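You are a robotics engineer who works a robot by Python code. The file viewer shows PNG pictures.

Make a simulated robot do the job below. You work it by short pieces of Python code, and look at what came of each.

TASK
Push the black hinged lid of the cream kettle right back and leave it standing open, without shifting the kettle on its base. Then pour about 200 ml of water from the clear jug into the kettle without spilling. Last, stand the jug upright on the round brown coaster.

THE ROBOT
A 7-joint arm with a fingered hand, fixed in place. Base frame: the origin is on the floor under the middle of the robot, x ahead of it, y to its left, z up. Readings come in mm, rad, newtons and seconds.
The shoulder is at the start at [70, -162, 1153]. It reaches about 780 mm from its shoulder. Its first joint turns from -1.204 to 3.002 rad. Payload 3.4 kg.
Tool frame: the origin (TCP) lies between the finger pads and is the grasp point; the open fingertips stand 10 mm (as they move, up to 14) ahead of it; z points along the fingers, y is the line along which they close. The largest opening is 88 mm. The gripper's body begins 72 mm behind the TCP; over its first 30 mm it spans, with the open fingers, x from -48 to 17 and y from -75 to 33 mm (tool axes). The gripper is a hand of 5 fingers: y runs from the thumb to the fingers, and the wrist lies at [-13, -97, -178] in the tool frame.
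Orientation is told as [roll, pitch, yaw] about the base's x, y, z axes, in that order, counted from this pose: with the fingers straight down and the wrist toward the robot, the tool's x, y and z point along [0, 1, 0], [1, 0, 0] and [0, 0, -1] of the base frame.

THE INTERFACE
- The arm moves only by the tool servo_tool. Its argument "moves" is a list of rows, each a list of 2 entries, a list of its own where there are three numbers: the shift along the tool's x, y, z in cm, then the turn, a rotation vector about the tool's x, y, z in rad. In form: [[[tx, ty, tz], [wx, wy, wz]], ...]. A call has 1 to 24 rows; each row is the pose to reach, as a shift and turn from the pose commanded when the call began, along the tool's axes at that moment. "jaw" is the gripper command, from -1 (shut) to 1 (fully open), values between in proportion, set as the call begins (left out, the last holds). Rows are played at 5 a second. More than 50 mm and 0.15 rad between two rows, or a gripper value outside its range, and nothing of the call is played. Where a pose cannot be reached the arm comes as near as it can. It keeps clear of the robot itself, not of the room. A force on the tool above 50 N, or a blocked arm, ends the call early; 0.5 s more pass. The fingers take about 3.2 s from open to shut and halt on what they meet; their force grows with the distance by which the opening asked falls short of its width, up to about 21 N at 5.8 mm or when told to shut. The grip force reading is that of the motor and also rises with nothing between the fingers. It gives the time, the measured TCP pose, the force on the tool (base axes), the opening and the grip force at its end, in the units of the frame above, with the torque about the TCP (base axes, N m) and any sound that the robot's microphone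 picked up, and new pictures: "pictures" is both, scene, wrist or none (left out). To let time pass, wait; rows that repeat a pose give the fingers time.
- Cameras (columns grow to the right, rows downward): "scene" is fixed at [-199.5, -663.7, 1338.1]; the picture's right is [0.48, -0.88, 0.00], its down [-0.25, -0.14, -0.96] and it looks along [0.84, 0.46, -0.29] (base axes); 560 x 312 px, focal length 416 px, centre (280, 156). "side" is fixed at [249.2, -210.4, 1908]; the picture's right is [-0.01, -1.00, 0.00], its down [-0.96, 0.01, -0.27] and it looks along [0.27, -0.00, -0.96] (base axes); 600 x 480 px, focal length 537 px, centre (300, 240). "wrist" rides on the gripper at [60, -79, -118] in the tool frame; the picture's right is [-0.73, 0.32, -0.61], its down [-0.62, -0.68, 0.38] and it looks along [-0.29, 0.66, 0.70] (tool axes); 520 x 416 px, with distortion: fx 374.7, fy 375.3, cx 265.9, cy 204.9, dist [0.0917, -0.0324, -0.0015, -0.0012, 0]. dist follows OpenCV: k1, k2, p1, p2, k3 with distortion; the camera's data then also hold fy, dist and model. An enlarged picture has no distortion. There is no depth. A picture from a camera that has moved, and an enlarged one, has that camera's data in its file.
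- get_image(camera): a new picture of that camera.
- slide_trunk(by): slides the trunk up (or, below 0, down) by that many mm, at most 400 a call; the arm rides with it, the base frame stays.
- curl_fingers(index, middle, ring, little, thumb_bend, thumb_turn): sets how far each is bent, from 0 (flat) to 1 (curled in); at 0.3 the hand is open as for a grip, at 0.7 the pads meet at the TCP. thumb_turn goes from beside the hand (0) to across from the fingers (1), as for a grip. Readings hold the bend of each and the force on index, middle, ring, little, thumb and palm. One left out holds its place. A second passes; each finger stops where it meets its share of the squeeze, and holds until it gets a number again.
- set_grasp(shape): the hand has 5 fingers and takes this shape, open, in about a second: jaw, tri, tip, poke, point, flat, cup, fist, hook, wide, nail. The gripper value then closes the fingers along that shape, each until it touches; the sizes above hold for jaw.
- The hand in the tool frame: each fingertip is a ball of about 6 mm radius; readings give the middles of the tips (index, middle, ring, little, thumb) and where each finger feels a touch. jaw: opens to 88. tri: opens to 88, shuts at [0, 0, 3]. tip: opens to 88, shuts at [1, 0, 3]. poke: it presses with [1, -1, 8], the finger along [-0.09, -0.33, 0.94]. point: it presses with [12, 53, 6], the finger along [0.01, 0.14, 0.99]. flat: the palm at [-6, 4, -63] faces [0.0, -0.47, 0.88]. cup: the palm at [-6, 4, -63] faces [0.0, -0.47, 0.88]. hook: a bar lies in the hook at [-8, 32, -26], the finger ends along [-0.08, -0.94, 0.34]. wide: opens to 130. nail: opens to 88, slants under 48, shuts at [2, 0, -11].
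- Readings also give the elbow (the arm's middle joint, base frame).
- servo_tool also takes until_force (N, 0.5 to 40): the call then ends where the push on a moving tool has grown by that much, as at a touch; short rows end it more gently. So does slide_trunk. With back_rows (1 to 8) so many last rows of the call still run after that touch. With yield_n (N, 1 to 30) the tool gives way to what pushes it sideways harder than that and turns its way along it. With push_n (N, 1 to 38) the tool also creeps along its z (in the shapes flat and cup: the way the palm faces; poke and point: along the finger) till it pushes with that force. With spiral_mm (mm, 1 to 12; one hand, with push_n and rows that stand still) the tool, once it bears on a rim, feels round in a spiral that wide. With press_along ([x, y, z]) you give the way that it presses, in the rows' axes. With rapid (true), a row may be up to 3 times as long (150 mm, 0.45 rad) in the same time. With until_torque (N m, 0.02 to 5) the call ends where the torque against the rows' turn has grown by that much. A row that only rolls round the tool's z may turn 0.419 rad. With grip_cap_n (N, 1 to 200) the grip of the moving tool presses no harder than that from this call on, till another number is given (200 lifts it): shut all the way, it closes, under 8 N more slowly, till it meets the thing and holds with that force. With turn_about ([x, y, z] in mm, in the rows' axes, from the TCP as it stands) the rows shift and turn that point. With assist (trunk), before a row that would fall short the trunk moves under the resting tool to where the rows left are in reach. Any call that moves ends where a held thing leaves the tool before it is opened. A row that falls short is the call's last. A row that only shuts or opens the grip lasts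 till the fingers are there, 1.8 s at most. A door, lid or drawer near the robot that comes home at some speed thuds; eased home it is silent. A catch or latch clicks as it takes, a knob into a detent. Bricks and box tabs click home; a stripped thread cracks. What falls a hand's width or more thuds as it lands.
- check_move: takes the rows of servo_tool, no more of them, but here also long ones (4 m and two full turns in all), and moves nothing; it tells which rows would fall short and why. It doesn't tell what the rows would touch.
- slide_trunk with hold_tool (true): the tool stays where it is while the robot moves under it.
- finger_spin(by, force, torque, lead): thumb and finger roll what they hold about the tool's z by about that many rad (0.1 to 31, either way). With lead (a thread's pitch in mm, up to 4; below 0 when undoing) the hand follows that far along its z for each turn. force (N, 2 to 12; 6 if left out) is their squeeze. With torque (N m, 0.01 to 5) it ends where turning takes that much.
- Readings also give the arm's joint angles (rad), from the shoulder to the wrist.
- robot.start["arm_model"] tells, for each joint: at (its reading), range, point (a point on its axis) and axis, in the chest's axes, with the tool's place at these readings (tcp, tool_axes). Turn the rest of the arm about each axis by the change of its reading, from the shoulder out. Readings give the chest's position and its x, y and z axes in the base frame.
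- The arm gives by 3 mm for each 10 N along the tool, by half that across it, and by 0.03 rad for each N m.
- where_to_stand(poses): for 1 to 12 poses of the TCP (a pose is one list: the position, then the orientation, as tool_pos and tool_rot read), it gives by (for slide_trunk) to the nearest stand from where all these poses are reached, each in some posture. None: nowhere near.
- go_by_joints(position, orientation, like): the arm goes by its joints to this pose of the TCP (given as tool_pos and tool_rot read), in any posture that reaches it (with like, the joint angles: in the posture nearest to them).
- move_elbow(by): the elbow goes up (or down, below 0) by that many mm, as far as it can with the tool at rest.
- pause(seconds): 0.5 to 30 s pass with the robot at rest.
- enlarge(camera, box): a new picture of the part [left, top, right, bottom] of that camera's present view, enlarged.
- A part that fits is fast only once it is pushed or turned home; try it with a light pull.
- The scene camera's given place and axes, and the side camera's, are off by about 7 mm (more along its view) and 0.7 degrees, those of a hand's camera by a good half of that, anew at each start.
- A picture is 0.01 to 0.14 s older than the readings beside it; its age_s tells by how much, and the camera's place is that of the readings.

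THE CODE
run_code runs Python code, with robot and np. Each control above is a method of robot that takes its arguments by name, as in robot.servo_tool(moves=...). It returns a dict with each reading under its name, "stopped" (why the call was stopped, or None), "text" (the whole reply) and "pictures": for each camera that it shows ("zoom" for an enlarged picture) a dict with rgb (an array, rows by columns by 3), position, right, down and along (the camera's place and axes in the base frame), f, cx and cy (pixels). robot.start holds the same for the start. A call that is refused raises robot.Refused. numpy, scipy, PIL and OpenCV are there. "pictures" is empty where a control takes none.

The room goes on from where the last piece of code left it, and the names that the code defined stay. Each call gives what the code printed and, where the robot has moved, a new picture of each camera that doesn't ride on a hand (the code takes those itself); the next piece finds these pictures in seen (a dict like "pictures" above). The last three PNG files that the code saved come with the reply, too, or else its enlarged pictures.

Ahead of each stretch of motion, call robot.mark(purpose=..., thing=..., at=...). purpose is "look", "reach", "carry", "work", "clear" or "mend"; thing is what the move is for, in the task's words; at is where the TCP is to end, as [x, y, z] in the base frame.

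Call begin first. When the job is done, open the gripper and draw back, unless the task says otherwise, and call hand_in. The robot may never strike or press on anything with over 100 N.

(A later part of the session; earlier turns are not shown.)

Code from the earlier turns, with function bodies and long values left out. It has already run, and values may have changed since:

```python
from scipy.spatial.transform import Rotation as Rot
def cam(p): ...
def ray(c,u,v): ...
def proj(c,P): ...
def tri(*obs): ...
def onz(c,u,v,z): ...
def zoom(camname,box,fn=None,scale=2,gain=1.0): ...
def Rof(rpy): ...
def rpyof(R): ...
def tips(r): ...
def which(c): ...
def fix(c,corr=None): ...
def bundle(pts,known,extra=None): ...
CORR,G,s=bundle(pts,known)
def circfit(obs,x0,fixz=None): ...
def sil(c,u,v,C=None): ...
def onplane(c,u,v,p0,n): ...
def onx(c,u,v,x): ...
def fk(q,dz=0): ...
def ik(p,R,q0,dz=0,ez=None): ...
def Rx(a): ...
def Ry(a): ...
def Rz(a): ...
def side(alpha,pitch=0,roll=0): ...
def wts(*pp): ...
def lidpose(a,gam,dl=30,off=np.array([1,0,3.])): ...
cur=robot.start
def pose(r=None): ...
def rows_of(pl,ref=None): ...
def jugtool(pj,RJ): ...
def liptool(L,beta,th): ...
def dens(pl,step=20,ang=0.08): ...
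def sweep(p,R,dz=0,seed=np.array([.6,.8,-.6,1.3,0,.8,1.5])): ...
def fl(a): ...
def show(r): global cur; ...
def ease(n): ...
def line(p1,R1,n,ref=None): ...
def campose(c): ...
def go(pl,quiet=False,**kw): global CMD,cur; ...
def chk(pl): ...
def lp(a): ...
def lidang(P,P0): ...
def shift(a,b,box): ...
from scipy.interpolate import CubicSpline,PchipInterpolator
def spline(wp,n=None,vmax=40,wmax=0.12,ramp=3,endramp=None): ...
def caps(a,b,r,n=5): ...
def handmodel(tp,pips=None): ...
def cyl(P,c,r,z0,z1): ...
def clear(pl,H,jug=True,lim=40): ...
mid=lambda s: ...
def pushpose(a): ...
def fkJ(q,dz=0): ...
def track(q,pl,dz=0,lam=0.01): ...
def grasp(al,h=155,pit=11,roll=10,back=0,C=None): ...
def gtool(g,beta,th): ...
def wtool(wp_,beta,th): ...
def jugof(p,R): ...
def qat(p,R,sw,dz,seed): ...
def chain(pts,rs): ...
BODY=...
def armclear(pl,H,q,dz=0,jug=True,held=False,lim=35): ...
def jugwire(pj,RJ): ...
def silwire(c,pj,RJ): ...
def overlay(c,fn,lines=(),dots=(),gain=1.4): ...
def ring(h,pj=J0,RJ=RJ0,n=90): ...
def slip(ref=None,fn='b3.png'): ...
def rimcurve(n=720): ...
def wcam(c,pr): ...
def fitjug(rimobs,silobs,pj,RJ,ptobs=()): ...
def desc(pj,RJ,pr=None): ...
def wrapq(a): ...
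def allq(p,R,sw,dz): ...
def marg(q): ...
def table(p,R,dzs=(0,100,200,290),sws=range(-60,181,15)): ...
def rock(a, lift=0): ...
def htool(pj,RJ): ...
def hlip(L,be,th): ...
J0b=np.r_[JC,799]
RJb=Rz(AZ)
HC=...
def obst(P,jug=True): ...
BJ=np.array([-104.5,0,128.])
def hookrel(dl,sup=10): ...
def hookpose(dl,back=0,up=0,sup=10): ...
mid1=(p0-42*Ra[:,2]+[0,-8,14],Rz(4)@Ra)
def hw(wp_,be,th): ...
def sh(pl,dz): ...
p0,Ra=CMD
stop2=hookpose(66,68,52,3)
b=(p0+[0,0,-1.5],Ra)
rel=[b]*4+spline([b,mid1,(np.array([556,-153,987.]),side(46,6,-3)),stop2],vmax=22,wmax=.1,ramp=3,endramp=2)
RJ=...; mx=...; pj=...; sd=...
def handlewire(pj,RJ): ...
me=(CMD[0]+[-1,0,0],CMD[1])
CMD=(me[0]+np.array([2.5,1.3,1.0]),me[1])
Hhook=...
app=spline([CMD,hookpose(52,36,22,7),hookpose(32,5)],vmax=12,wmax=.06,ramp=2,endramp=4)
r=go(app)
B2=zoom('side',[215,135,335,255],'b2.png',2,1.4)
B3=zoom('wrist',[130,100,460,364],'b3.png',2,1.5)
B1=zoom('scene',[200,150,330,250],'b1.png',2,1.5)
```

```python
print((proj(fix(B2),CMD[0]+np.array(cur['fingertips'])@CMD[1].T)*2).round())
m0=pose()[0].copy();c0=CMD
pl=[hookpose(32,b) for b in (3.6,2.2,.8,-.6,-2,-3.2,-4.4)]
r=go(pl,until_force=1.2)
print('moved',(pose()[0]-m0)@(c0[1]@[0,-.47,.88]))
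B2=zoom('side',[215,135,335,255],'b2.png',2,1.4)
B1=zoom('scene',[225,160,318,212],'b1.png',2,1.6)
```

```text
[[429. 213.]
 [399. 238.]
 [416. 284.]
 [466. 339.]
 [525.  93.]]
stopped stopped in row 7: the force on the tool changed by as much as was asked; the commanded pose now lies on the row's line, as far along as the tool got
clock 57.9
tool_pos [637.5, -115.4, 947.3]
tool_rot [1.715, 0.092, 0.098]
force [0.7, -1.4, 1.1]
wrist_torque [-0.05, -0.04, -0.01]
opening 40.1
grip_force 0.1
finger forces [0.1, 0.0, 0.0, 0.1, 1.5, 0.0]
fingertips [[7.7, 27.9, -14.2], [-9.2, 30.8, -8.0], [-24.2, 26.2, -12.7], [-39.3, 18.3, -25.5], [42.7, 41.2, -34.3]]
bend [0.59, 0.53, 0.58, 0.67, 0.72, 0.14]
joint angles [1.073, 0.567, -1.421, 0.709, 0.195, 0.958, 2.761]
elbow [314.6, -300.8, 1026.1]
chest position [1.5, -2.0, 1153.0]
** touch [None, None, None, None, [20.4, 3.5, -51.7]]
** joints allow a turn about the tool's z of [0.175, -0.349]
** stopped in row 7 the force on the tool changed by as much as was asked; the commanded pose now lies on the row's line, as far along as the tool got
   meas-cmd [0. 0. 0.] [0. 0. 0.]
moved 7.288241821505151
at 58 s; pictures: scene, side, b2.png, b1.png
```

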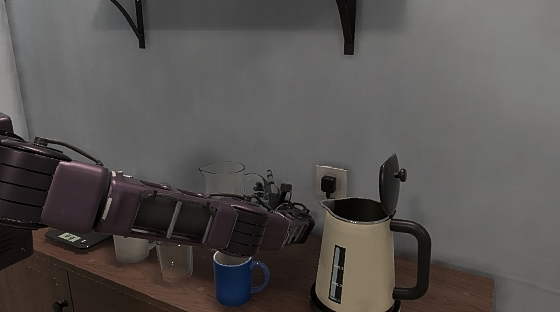

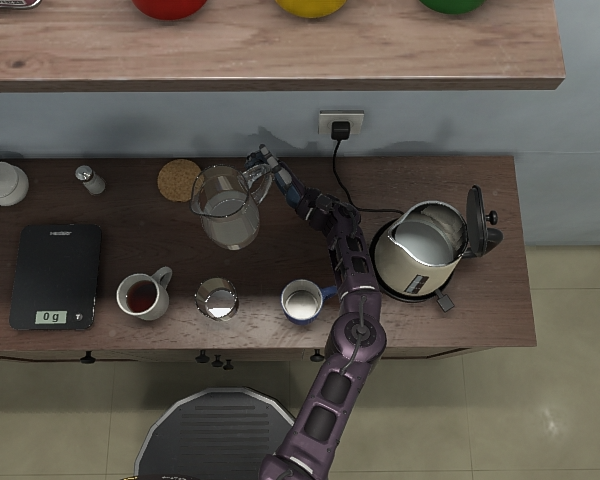

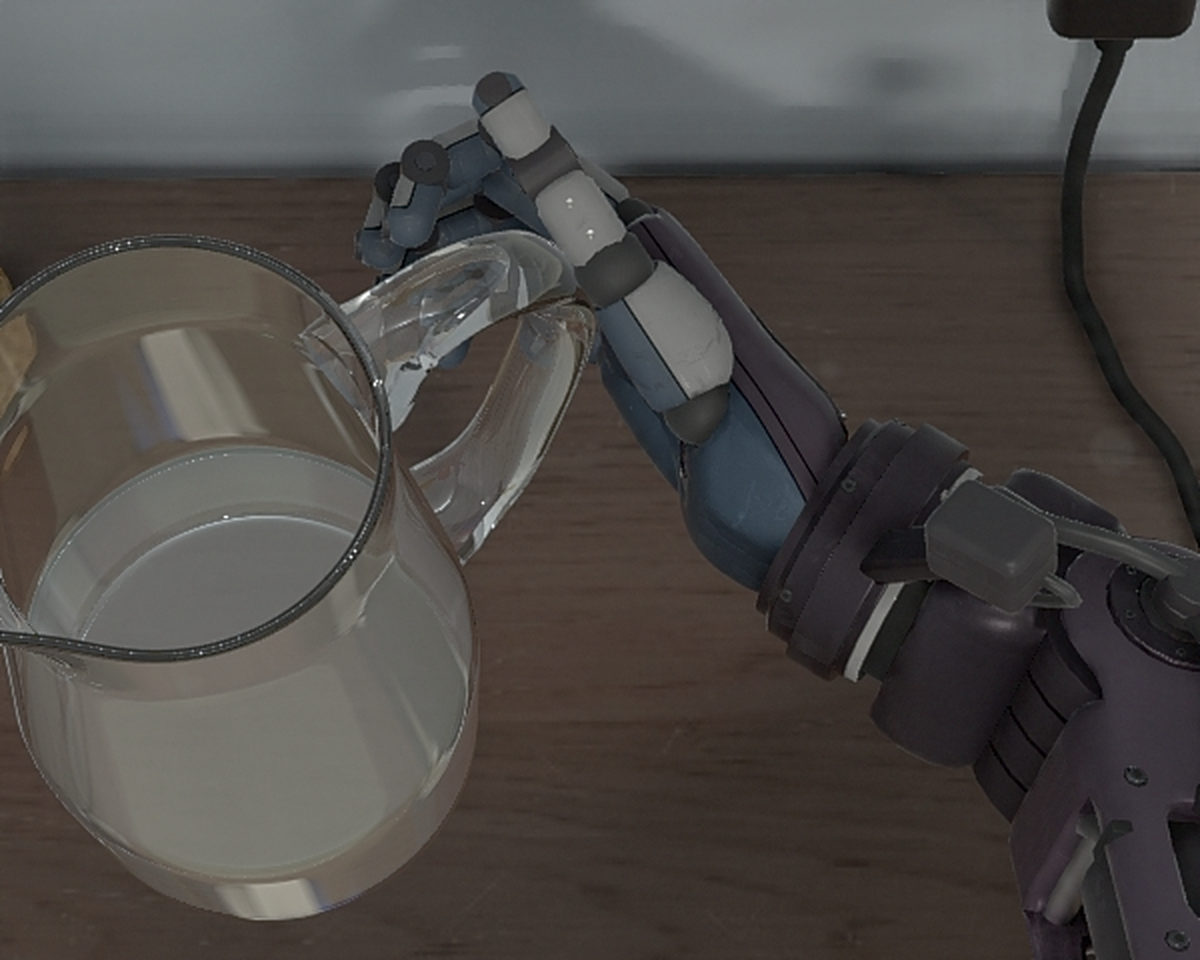

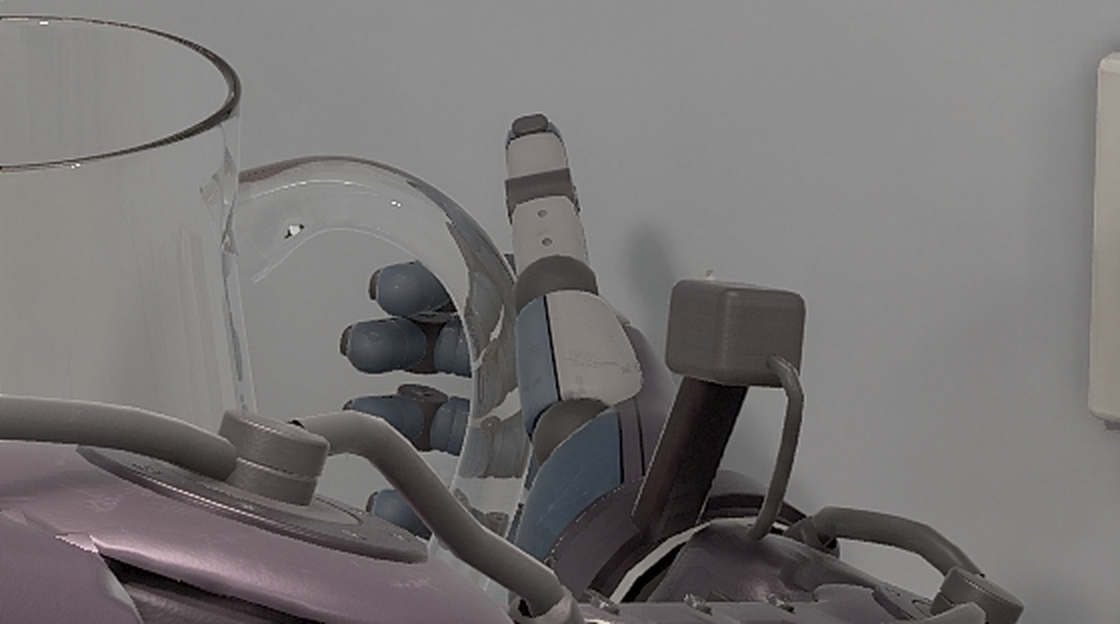

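```python
CMD=hookpose(32,-2.5)
r=go([CMD]*12,jaw=-1)
B2=zoom('side',[215,135,335,255],'b2.png',2,1.4)
B1=zoom('scene',[225,160,318,212],'b1.png',2,1.6)
B3=zoom('wrist',[130,100,460,364],'b3.png',2,1.5)
```

```text
stopped None
clock 62.2
tool_pos [638.3, -111.8, 946.7]
tool_rot [1.722, 0.091, 0.098]
force [0.4, 2.5, 1.9]
wrist_torque [0.27, -0.04, -0.01]
opening 5.5
grip_force 20.9
finger forces [6.5, 6.2, 5.8, 1.9, 10.6, 0.1]
fingertips [[6.0, -0.6, -42.4], [-7.6, 0.2, -45.1], [-23.7, -1.5, -45.3], [-37.4, -0.8, -40.5], [42.1, 40.6, -35.0]]
bend [0.95, 0.98, 0.94, 0.85, 0.75, 0.12]
joint angles [1.07, 0.562, -1.417, 0.703, 0.201, 0.963, 2.759]
elbow [314.4, -300.1, 1026.6]
chest position [1.3, -1.4, 1151.6]
** mean force [0.27, 1.24, 0.93]
** touch [[6.8, 2.1, -46.3], [-8.2, 2.9, -47.6], [-23.9, 1.2, -48.1], [-38.9, 17.2, -48.6], [21.8, 2.3, -53.9]]
** joints allow a turn about the tool's z of [0.175, -0.349]
   meas-cmd [-0.3  1.  -1.1] [ 0.003 -0.001 -0.002]
at 62 s; pictures: scene, side, b2.png, b1.png, b3.png
```

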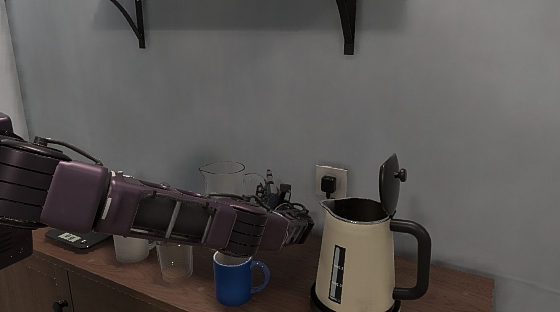

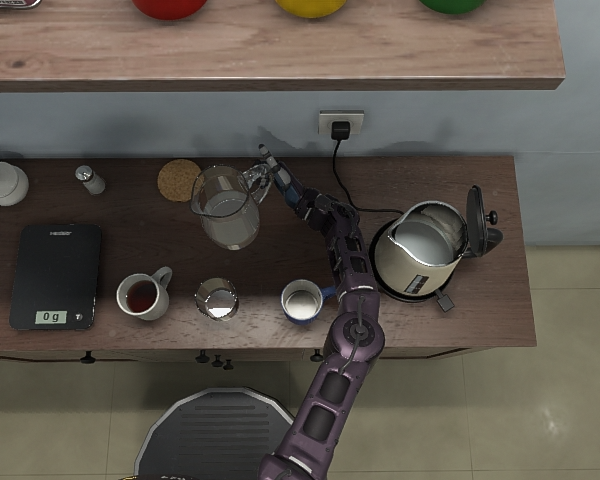

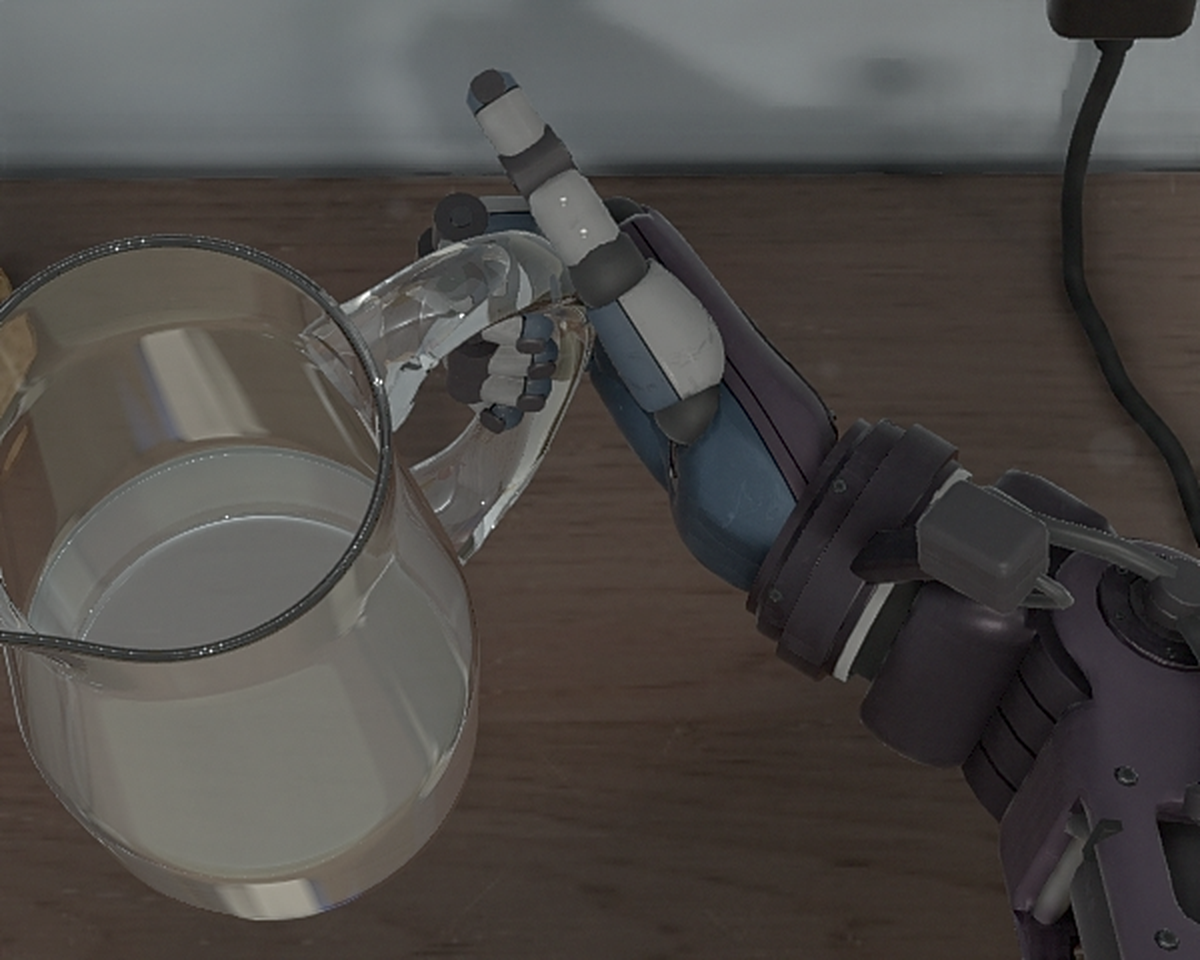

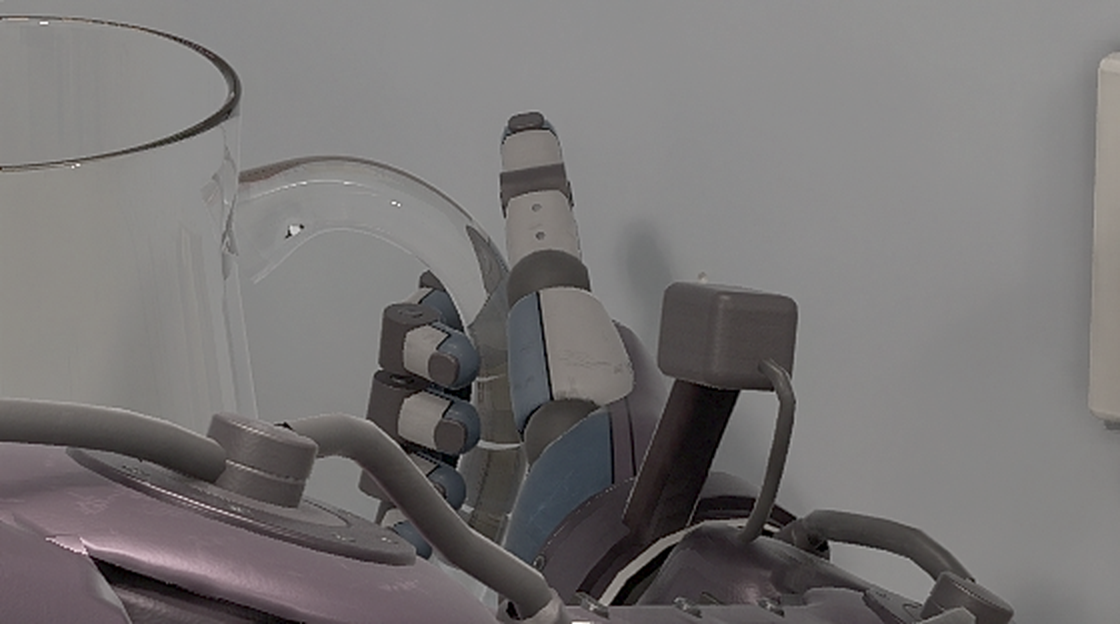

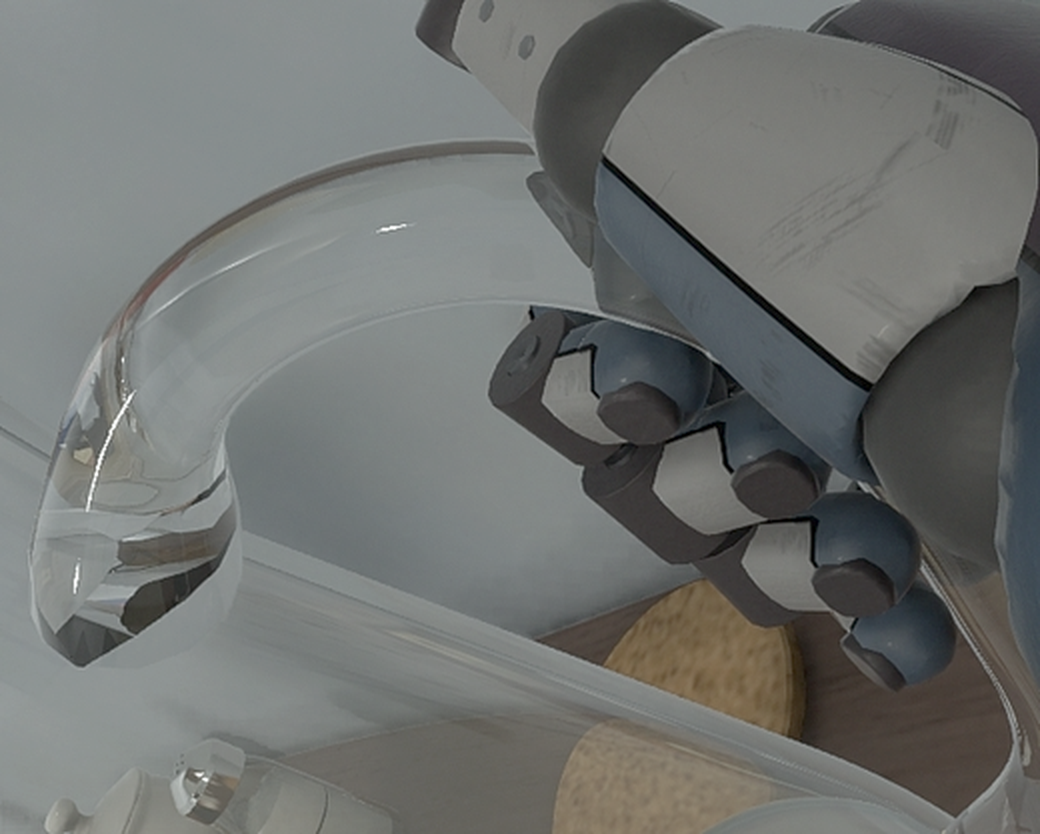

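```python
HG0=CMD;WH0=B3
BW=J0b+RJb@BJ
def liftpose(z,a):
    Rr=Rot.from_rotvec(-RJb[:,1]*np.radians(a)).as_matrix()
    return BW+Rr@(HG0[0]-BW)+[0,0,z],Rr@HG0[1]
print(chk([liftpose(8,8),liftpose(20,16),liftpose(30,24),liftpose(40,30)])['text'])
prel,Rrel=RJb.T@(CMD[0]-J0b),RJb.T@CMD[1]
armclear([liftpose(8,8),liftpose(20,16),liftpose(30,24)],Hhook,cur['joint angles'],jug=False)
robot.mark(purpose='carry',thing='clear jug',at=[398.,-471.,1147.])
r=go([liftpose(9*s,8*s) for s in ease(8)])
B1=zoom('scene',[180,145,340,265],'b1.png',2,1.6)
B3=zoom('wrist',[130,100,460,364],'b3.png',2,1.5)
```

```text
every row is in reach
fingertips at the last pose, as now bent (base frame): [[649.0, -167.0, 989.0], [643.0, -161.0, 977.0], [637.0, -154.0, 966.0], [631.0, -143.0, 958.0], [700.0, -171.0, 1008.0]]
0 [ 641. -115.  962.] [ 1.07  0.56 -1.41  0.71  0.25  0.97  2.87] [ 315. -302. 1024.] 0  arm{'bmug': 27}
1 [ 643. -119.  980.] [ 1.07  0.59 -1.4   0.76  0.3   0.95  2.97] [ 312. -309. 1026.] 0  arm{'bmug': 31}
2 [ 646. -123.  996.] [ 1.13  0.61 -1.55  0.81  0.52  0.95  2.99] [ 314. -315. 1038.] 0 
stopped None
clock 64.8
tool_pos [640.6, -118.0, 961.4]
tool_rot [1.837, 0.148, 0.115]
force [1.4, 0.2, -11.1]
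wrist_torque [-0.01, -0.62, -0.12]
opening 3.7
grip_force 20.6
finger forces [14.1, 7.8, 5.7, 13.5, 3.0, 6.0]
fingertips [[5.7, -4.9, -45.9], [-9.9, -3.7, -51.2], [-22.1, -3.1, -52.9], [-37.5, -1.4, -42.2], [42.1, 40.6, -35.0]]
bend [0.98, 1.0, 0.99, 0.86, 0.75, 0.13]
joint angles [1.065, 0.578, -1.401, 0.737, 0.244, 0.965, 2.845]
elbow [310.3, -308.9, 1024.8]
chest position [3.3, -1.9, 1152.1]
** touch [[6.7, -2.8, -48.3], [-7.8, -0.7, -53.0], [-24.0, 16.1, -54.3], [-39.7, 15.2, -58.7], [17.7, -1.8, -55.7]]
** joints allow a turn about the tool's z of [0.175, -0.349]
   meas-cmd [-0.1 -2.6 -1.9] [-0.001 -0.017  0.001]
at 65 s; pictures: scene, side, b1.png, b3.png
```

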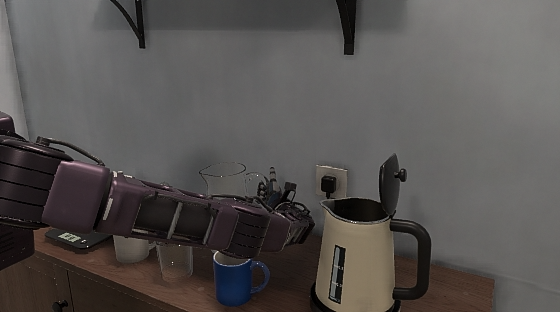

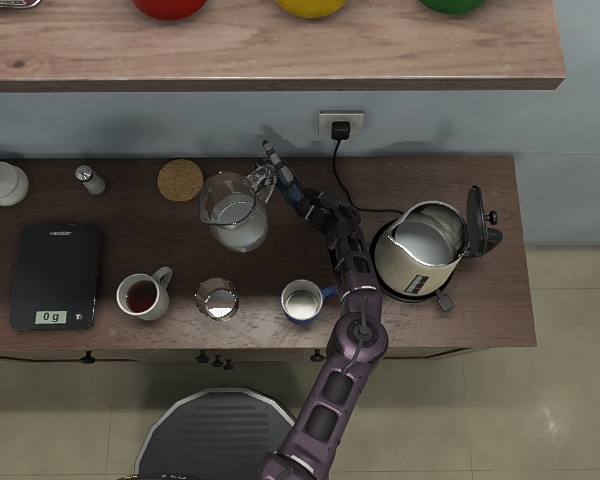

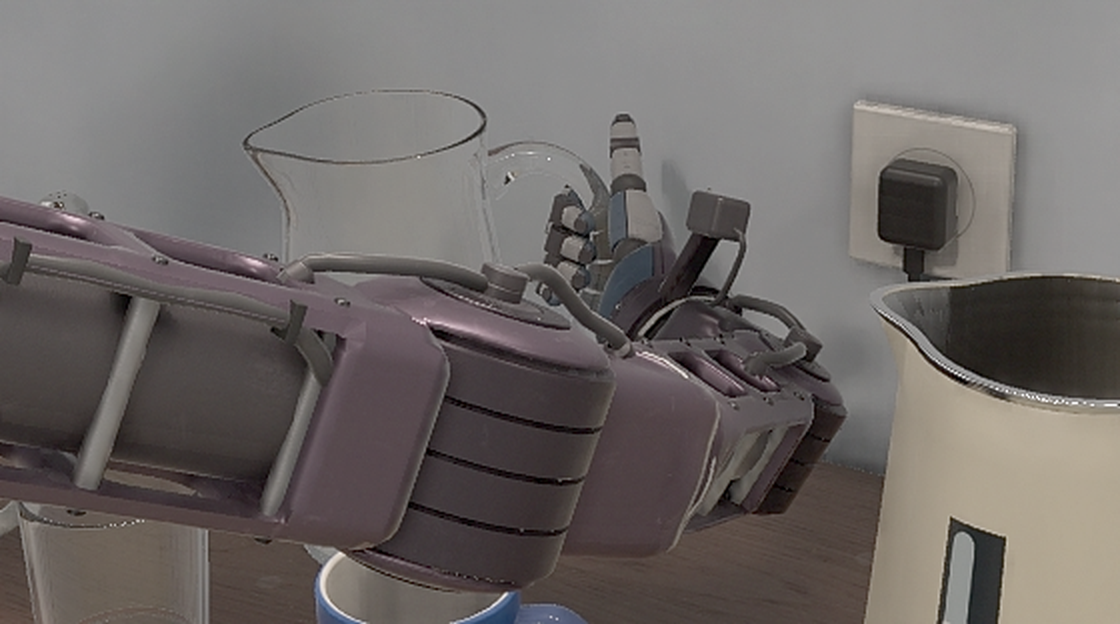

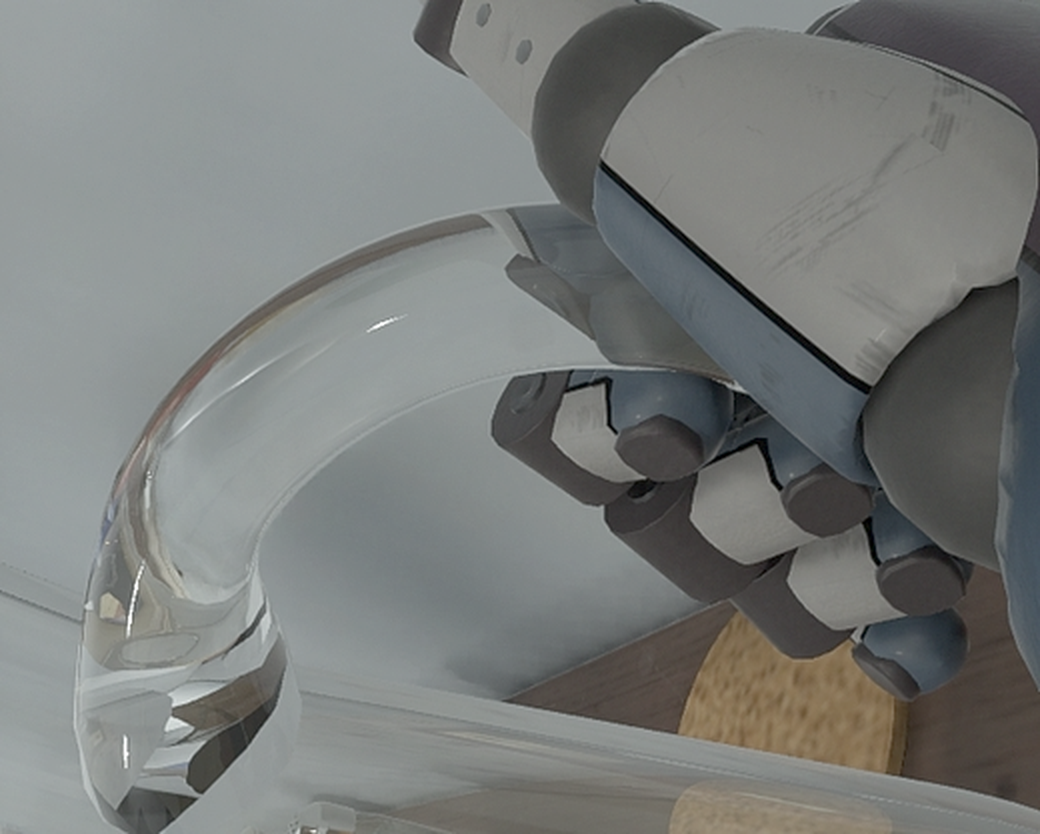

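```python
B2=zoom('side',[185,135,335,255],'b2.png',2,1.4)
B1=zoom('scene',[192,155,302,217],'b1.png',2,1.6)
```

```text
at 65 s; pictures: b2.png, b1.png
```

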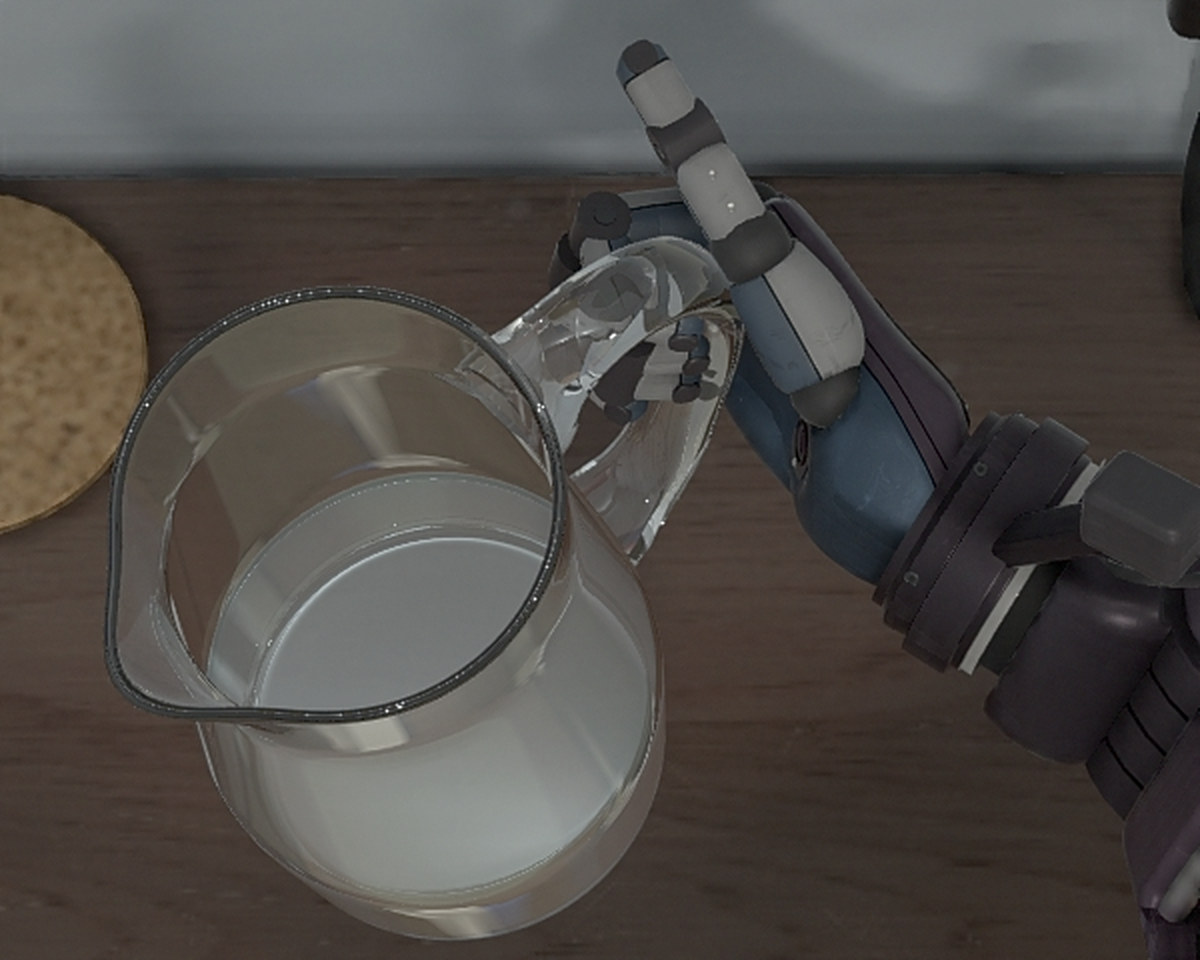

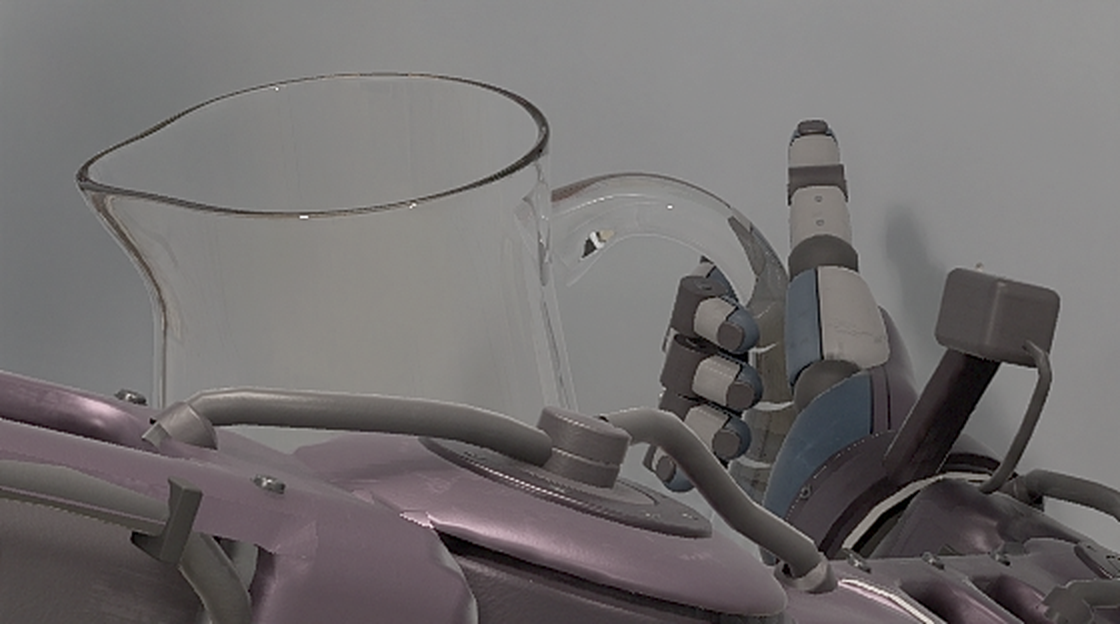

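```python
def rimcurve(n=720):
    a=np.linspace(-np.pi,np.pi,n);g=np.exp(-(a/0.34)**2)
    rr=49.2+13.3*g;return np.c_[rr*np.cos(a),rr*np.sin(a),211+0.0*g]
RIM=rimcurve();LIP=np.array([63,0,211.])
pj,RJ,mx,sd=fitjug([(B2,[(116,480),(145,405),(210,335),(285,297),(350,291),(440,315),(510,370),(552,450),(552,550),(505,640),(400,707),(320,717),(220,714),(150,704),(115,670),(112,600)]),
 (B1,[(130,143),(200,108),(280,85),(380,74),(480,84),(543,120),(520,168),(410,204),(305,215),(200,208),(120,193)])],
 [(B1,[(153,330),(154,390),(560,320),(575,400)]),(B2,[(665,690),(630,555),(590,505),(215,775)])],J0b,Rz(134))
print(mx,sd)
ME=(np.array([641.5,-116.8,962.3]),pose()[1]);desc(pj,RJ,ME);print('az',np.degrees(np.arctan2(RJ[1,0],RJ[0,0])),'fwd tilt',np.degrees(np.arcsin(-RJ[2,0])))
def barin(pj,RJ,pr):
    print(' bar in tool',[(pr[1].T@(pj+RJ@[-r,0,h]-pr[0])).round(1).tolist() for r,h in HC[4:10]])
barin(J0b,RJb,HG0);barin(pj,RJ,ME)
F=np.array(cur['force']);Tq=np.array(cur['wrist_torque'])+np.cross((ME[0]-(pj+RJ@BJ))/1000,F);print('torque at bar in jug axes',RJ.T@Tq)
```

```text
1.4902709383600203 0.5961546912996974
base [585.3 -97.  801.4] tilt 2.9 toward 146.8 lip [ 533.3  -45.3 1009. ] lowest 798.7 side-roll -0.7
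 in tool: grip pt [-22.5 -58.   26.2] axis [ 0.939 -0.186  0.29 ] spout [-0.342 -0.583  0.737]
   touch az 178.0 r 97.1 h 150.6
   touch az 178.0 r 96.8 h 135.2
   touch az -175.0 r 102.4 h 116.5
   touch az -176.0 r 99.5 h 100.7
   touch az 176.0 r 107.1 h 158.6
az 133.29134906537982 fwd tilt 2.8144403777368376
 bar in tool [[17.0, 7.8, -46.3], [5.7, 10.5, -50.5], [-5.0, 11.8, -52.6], [-18.0, 12.5, -53.7], [-31.3, 12.1, -53.1], [-43.8, 11.1, -51.5]]
 bar in tool [[15.1, 0.7, -47.7], [4.8, 4.6, -53.4], [-5.3, 7.0, -57.0], [-17.9, 8.8, -60.0], [-31.1, 9.5, -61.6], [-43.7, 9.4, -62.1]]
torque at bar in jug axes [-0.083  0.913 -0.189]
at 65 s; pictures: none, as the robot has not moved
```

```python
WH1=B3
p0,Ra=CMD
r=go([(p0+[-3*s,0,22*s],Ra) for s in list(ease(8))+[1,1,1]])
B2=zoom('side',[185,135,335,255],'b2.png',2,1.4)
B1=zoom('scene',[192,150,302,212],'b1.png',2,1.6)
B3=zoom('wrist',[130,100,460,364],'b3.png',2,1.5)
```

```text
stopped None
clock 67.6
tool_pos [637.3, -116.5, 983.2]
tool_rot [1.836, 0.161, 0.116]
force [0.3, 0.2, -13.4]
wrist_torque [0.0, -0.89, -0.01]
opening 2.0
grip_force 21.2
finger forces [18.3, 9.0, 7.5, 5.1, 3.6, 25.2]
fingertips [[4.6, -7.5, -47.6], [-9.0, -4.5, -53.3], [-22.6, -3.9, -53.4], [-37.1, -1.3, -46.2], [42.1, 40.6, -35.0]]
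bend [1.0, 1.0, 1.0, 0.9, 0.75, 0.13]
joint angles [1.093, 0.648, -1.403, 0.883, 0.243, 0.876, 2.875]
elbow [307.3, -325.5, 1034.1]
chest position [3.4, -2.2, 1152.1]
** mean force [0.02, 0.19, -13.39]
** touch [[5.9, -6.4, -49.7], [-8.4, -2.3, -54.0], [-22.3, -0.5, -56.2], [-39.4, 14.3, -58.3], [17.9, -1.6, -56.7]]
** joints allow a turn about the tool's z of [0.175, -0.524]
   meas-cmd [-0.4 -1.1 -2.1] [-0.003 -0.004  0.002]
at 68 s; pictures: scene, side, b2.png, b1.png, b3.png
```

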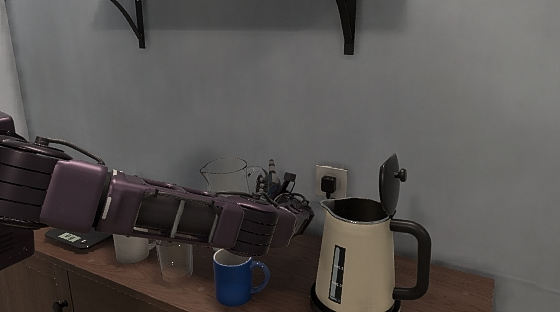

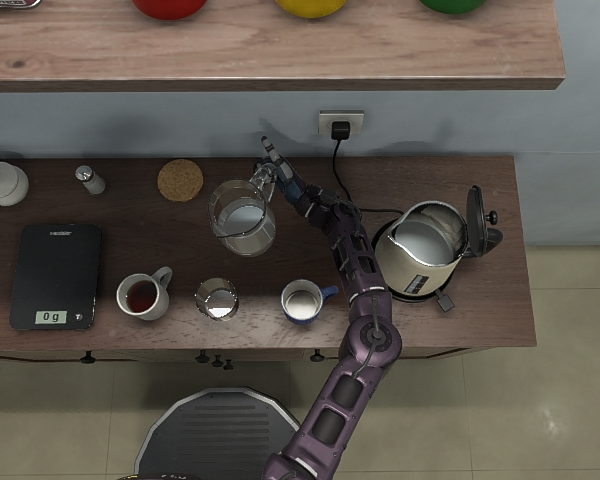

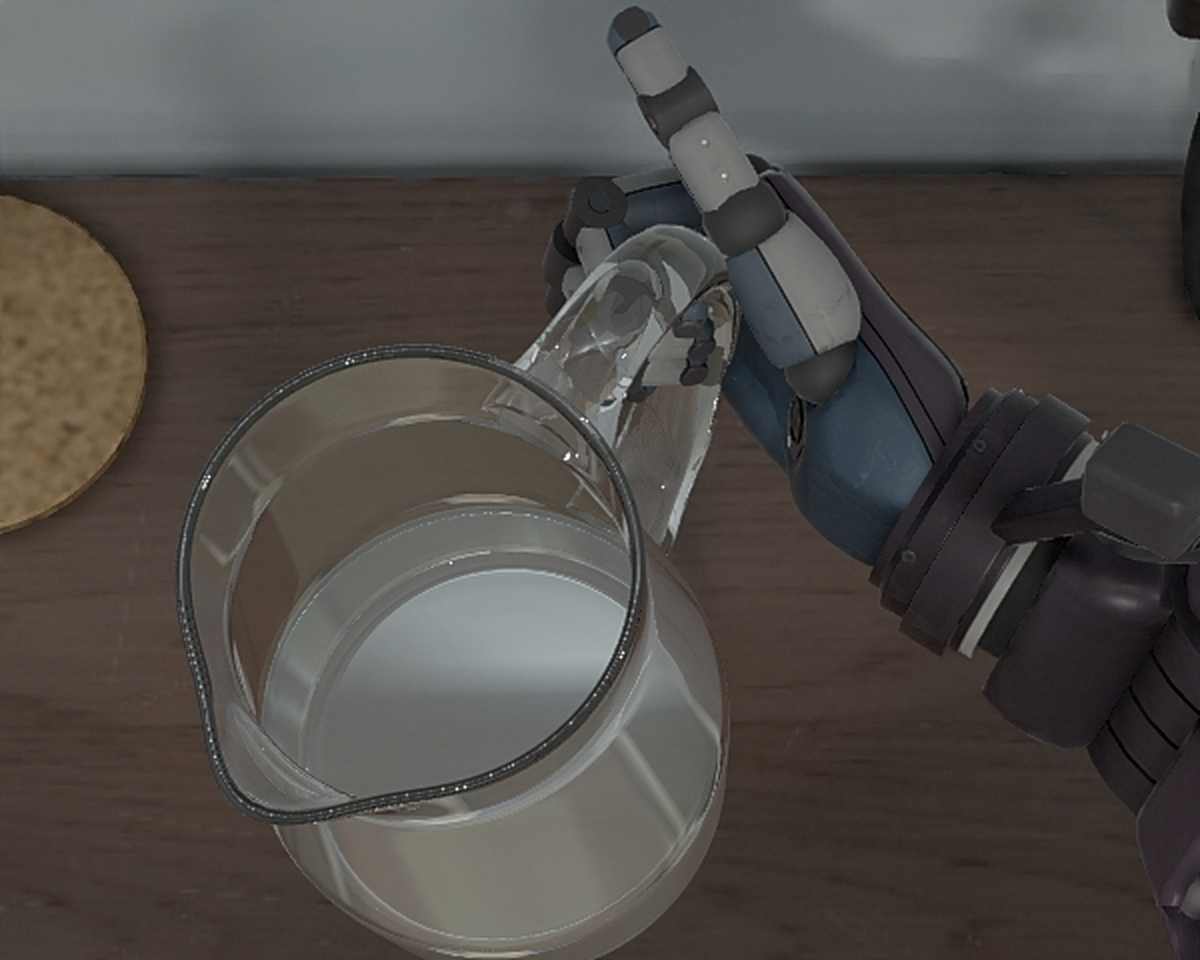

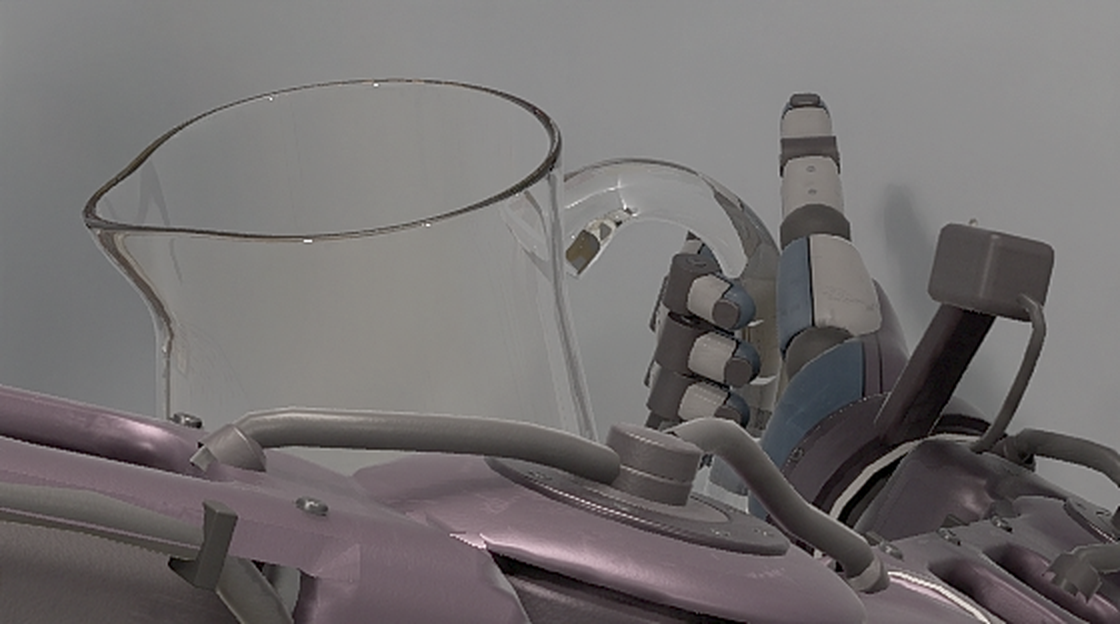

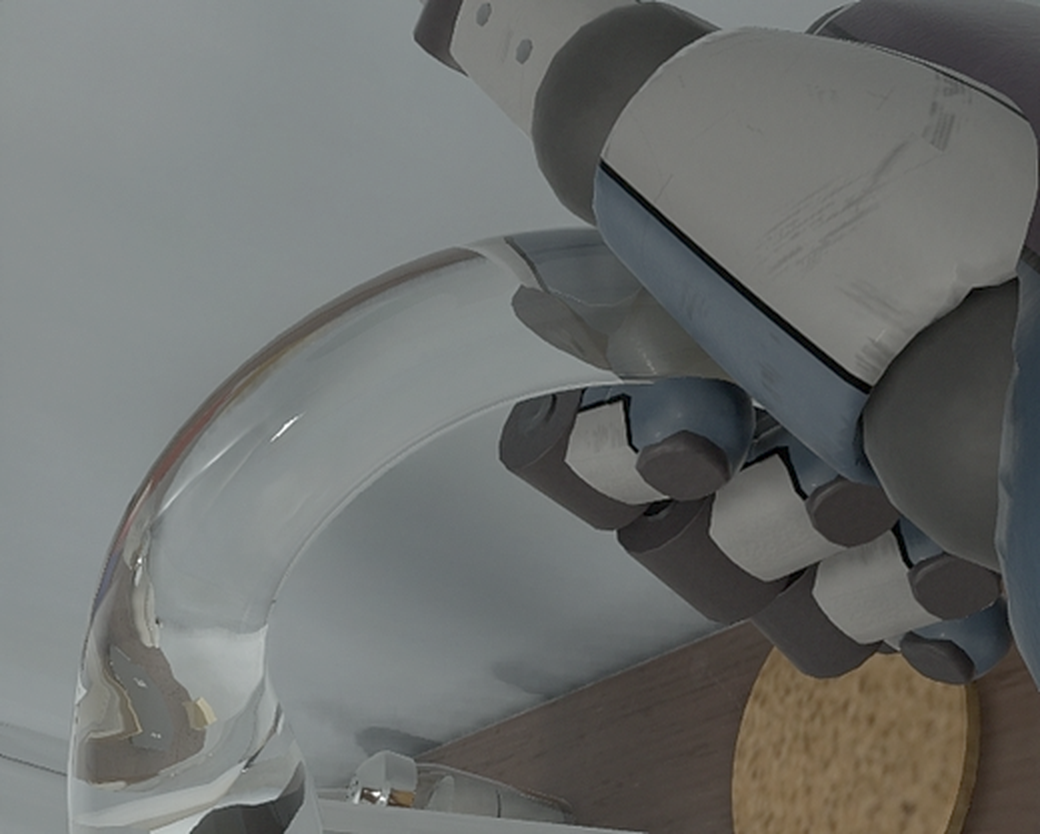

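```python
WH2=B3
pj,RJ,mx,sd=fitjug([(B2,[(184,580),(205,482),(265,405),(350,361),(420,350),(510,373),(590,433),(633,530),(622,655),(560,738),(460,787),(370,803),(300,818),(250,808),(218,770),(200,680)]),
 (B1,[(125,172),(180,128),(270,94),(380,80),(480,90),(545,118),(552,160),(490,201),(425,222),(307,238),(200,234),(115,227)])],
 [(B1,[(156,350),(160,410),(572,330),(591,420)]),(B2,[(730,740),(695,590),(660,548),(290,860)])],pj+[0,-10,18],Rz(145))
print(mx,sd)
ME=(np.array([638.3,-116.0,984.2]),pose()[1])
def rep(pj,RJ,ME):
    desc(pj,RJ,ME);print('az',np.degrees(np.arctan2(RJ[1,0],RJ[0,0])).round(1),'fwd tilt',np.degrees(np.arctan2(-RJ[2,0],RJ[2,2])).round(1));barin(pj,RJ,ME)
    s=ME[1].T@RJ[:,0];print('delta',np.degrees(np.arctan2(-s[1],s[2])).round(1))
rep(pj,RJ,ME)
F=np.array(cur['mean force']);Tq=np.array(cur['wrist_torque'])+np.cross((ME[0]-(pj+RJ@BJ))/1000,F);print('torque at bar in jug axes',RJ.T@Tq)
print(robot.check_move(moves=[[[0,0,0],[0,0,0]]])['text'])
z=zoom('wrist',[130,100,460,364]);print(shift(WH2,z,(20,150,170,400)))
```

```text
2.0303754121631883 0.5796690546428878
base [ 570.3 -115.3  820.8] tilt 4.8 toward 162.0 lip [ 501.6  -74.7 1026. ] lowest 816.4 side-roll -1.3
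 in tool: grip pt [-24.4 -76.8   7.8] axis [ 0.929 -0.234  0.288] spout [-0.363 -0.732  0.576]
   touch az 179.0 r 95.7 h 150.1
   touch az 179.0 r 95.9 h 134.6
   touch az 180.0 r 93.5 h 120.7
   touch az -175.0 r 99.7 h 100.7
   touch az 178.0 r 107.6 h 158.1
az 145.9 fwd tilt 4.6
 bar in tool [[15.3, -3.1, -49.8], [5.2, 1.9, -55.0], [-4.8, 4.8, -58.4], [-17.3, 7.1, -61.6], [-30.4, 8.0, -63.6], [-43.0, 7.9, -64.8]]
delta 51.8
torque at bar in jug axes [0.05  1.238 0.02 ]
every row is in reach
fingertips at the last pose, as now bent (base frame): [[633.0, -165.0, 977.0], [634.0, -166.0, 962.0], [632.0, -164.0, 950.0], [632.0, -152.0, 937.0], [686.0, -156.0, 1008.0]]
((-0.0008711808944070754, 0.009752976408506697), 0.9751467181142172)
at 68 s; pictures: scene, side, 214_zoom.png
```

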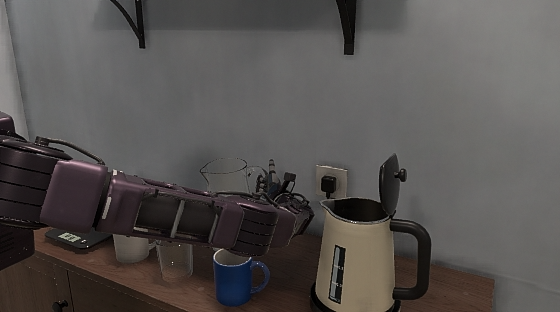

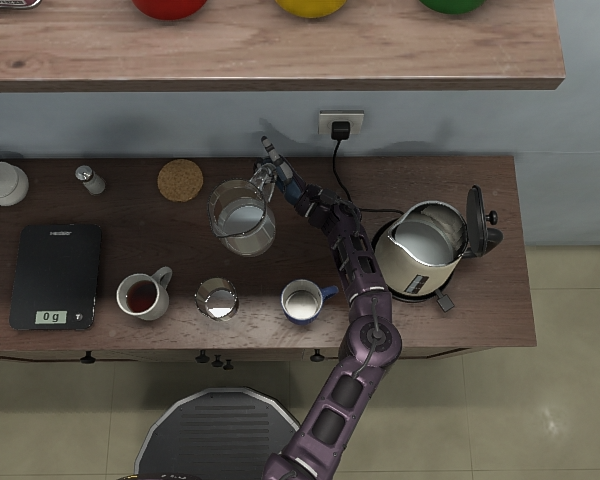

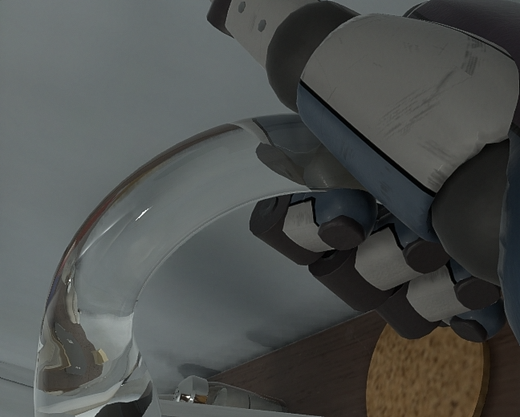

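```python
GA0=zoom('scene',[292,258,385,310],'g1.png',2,1.3)
GS0=zoom('side',[375,220,475,300],'g2.png',2,1.3)
GK0=zoom('side',[385,182,505,278],'g3.png',2,1.3)
```

```text
at 68 s; pictures: g1.png, g2.png, g3.png
```

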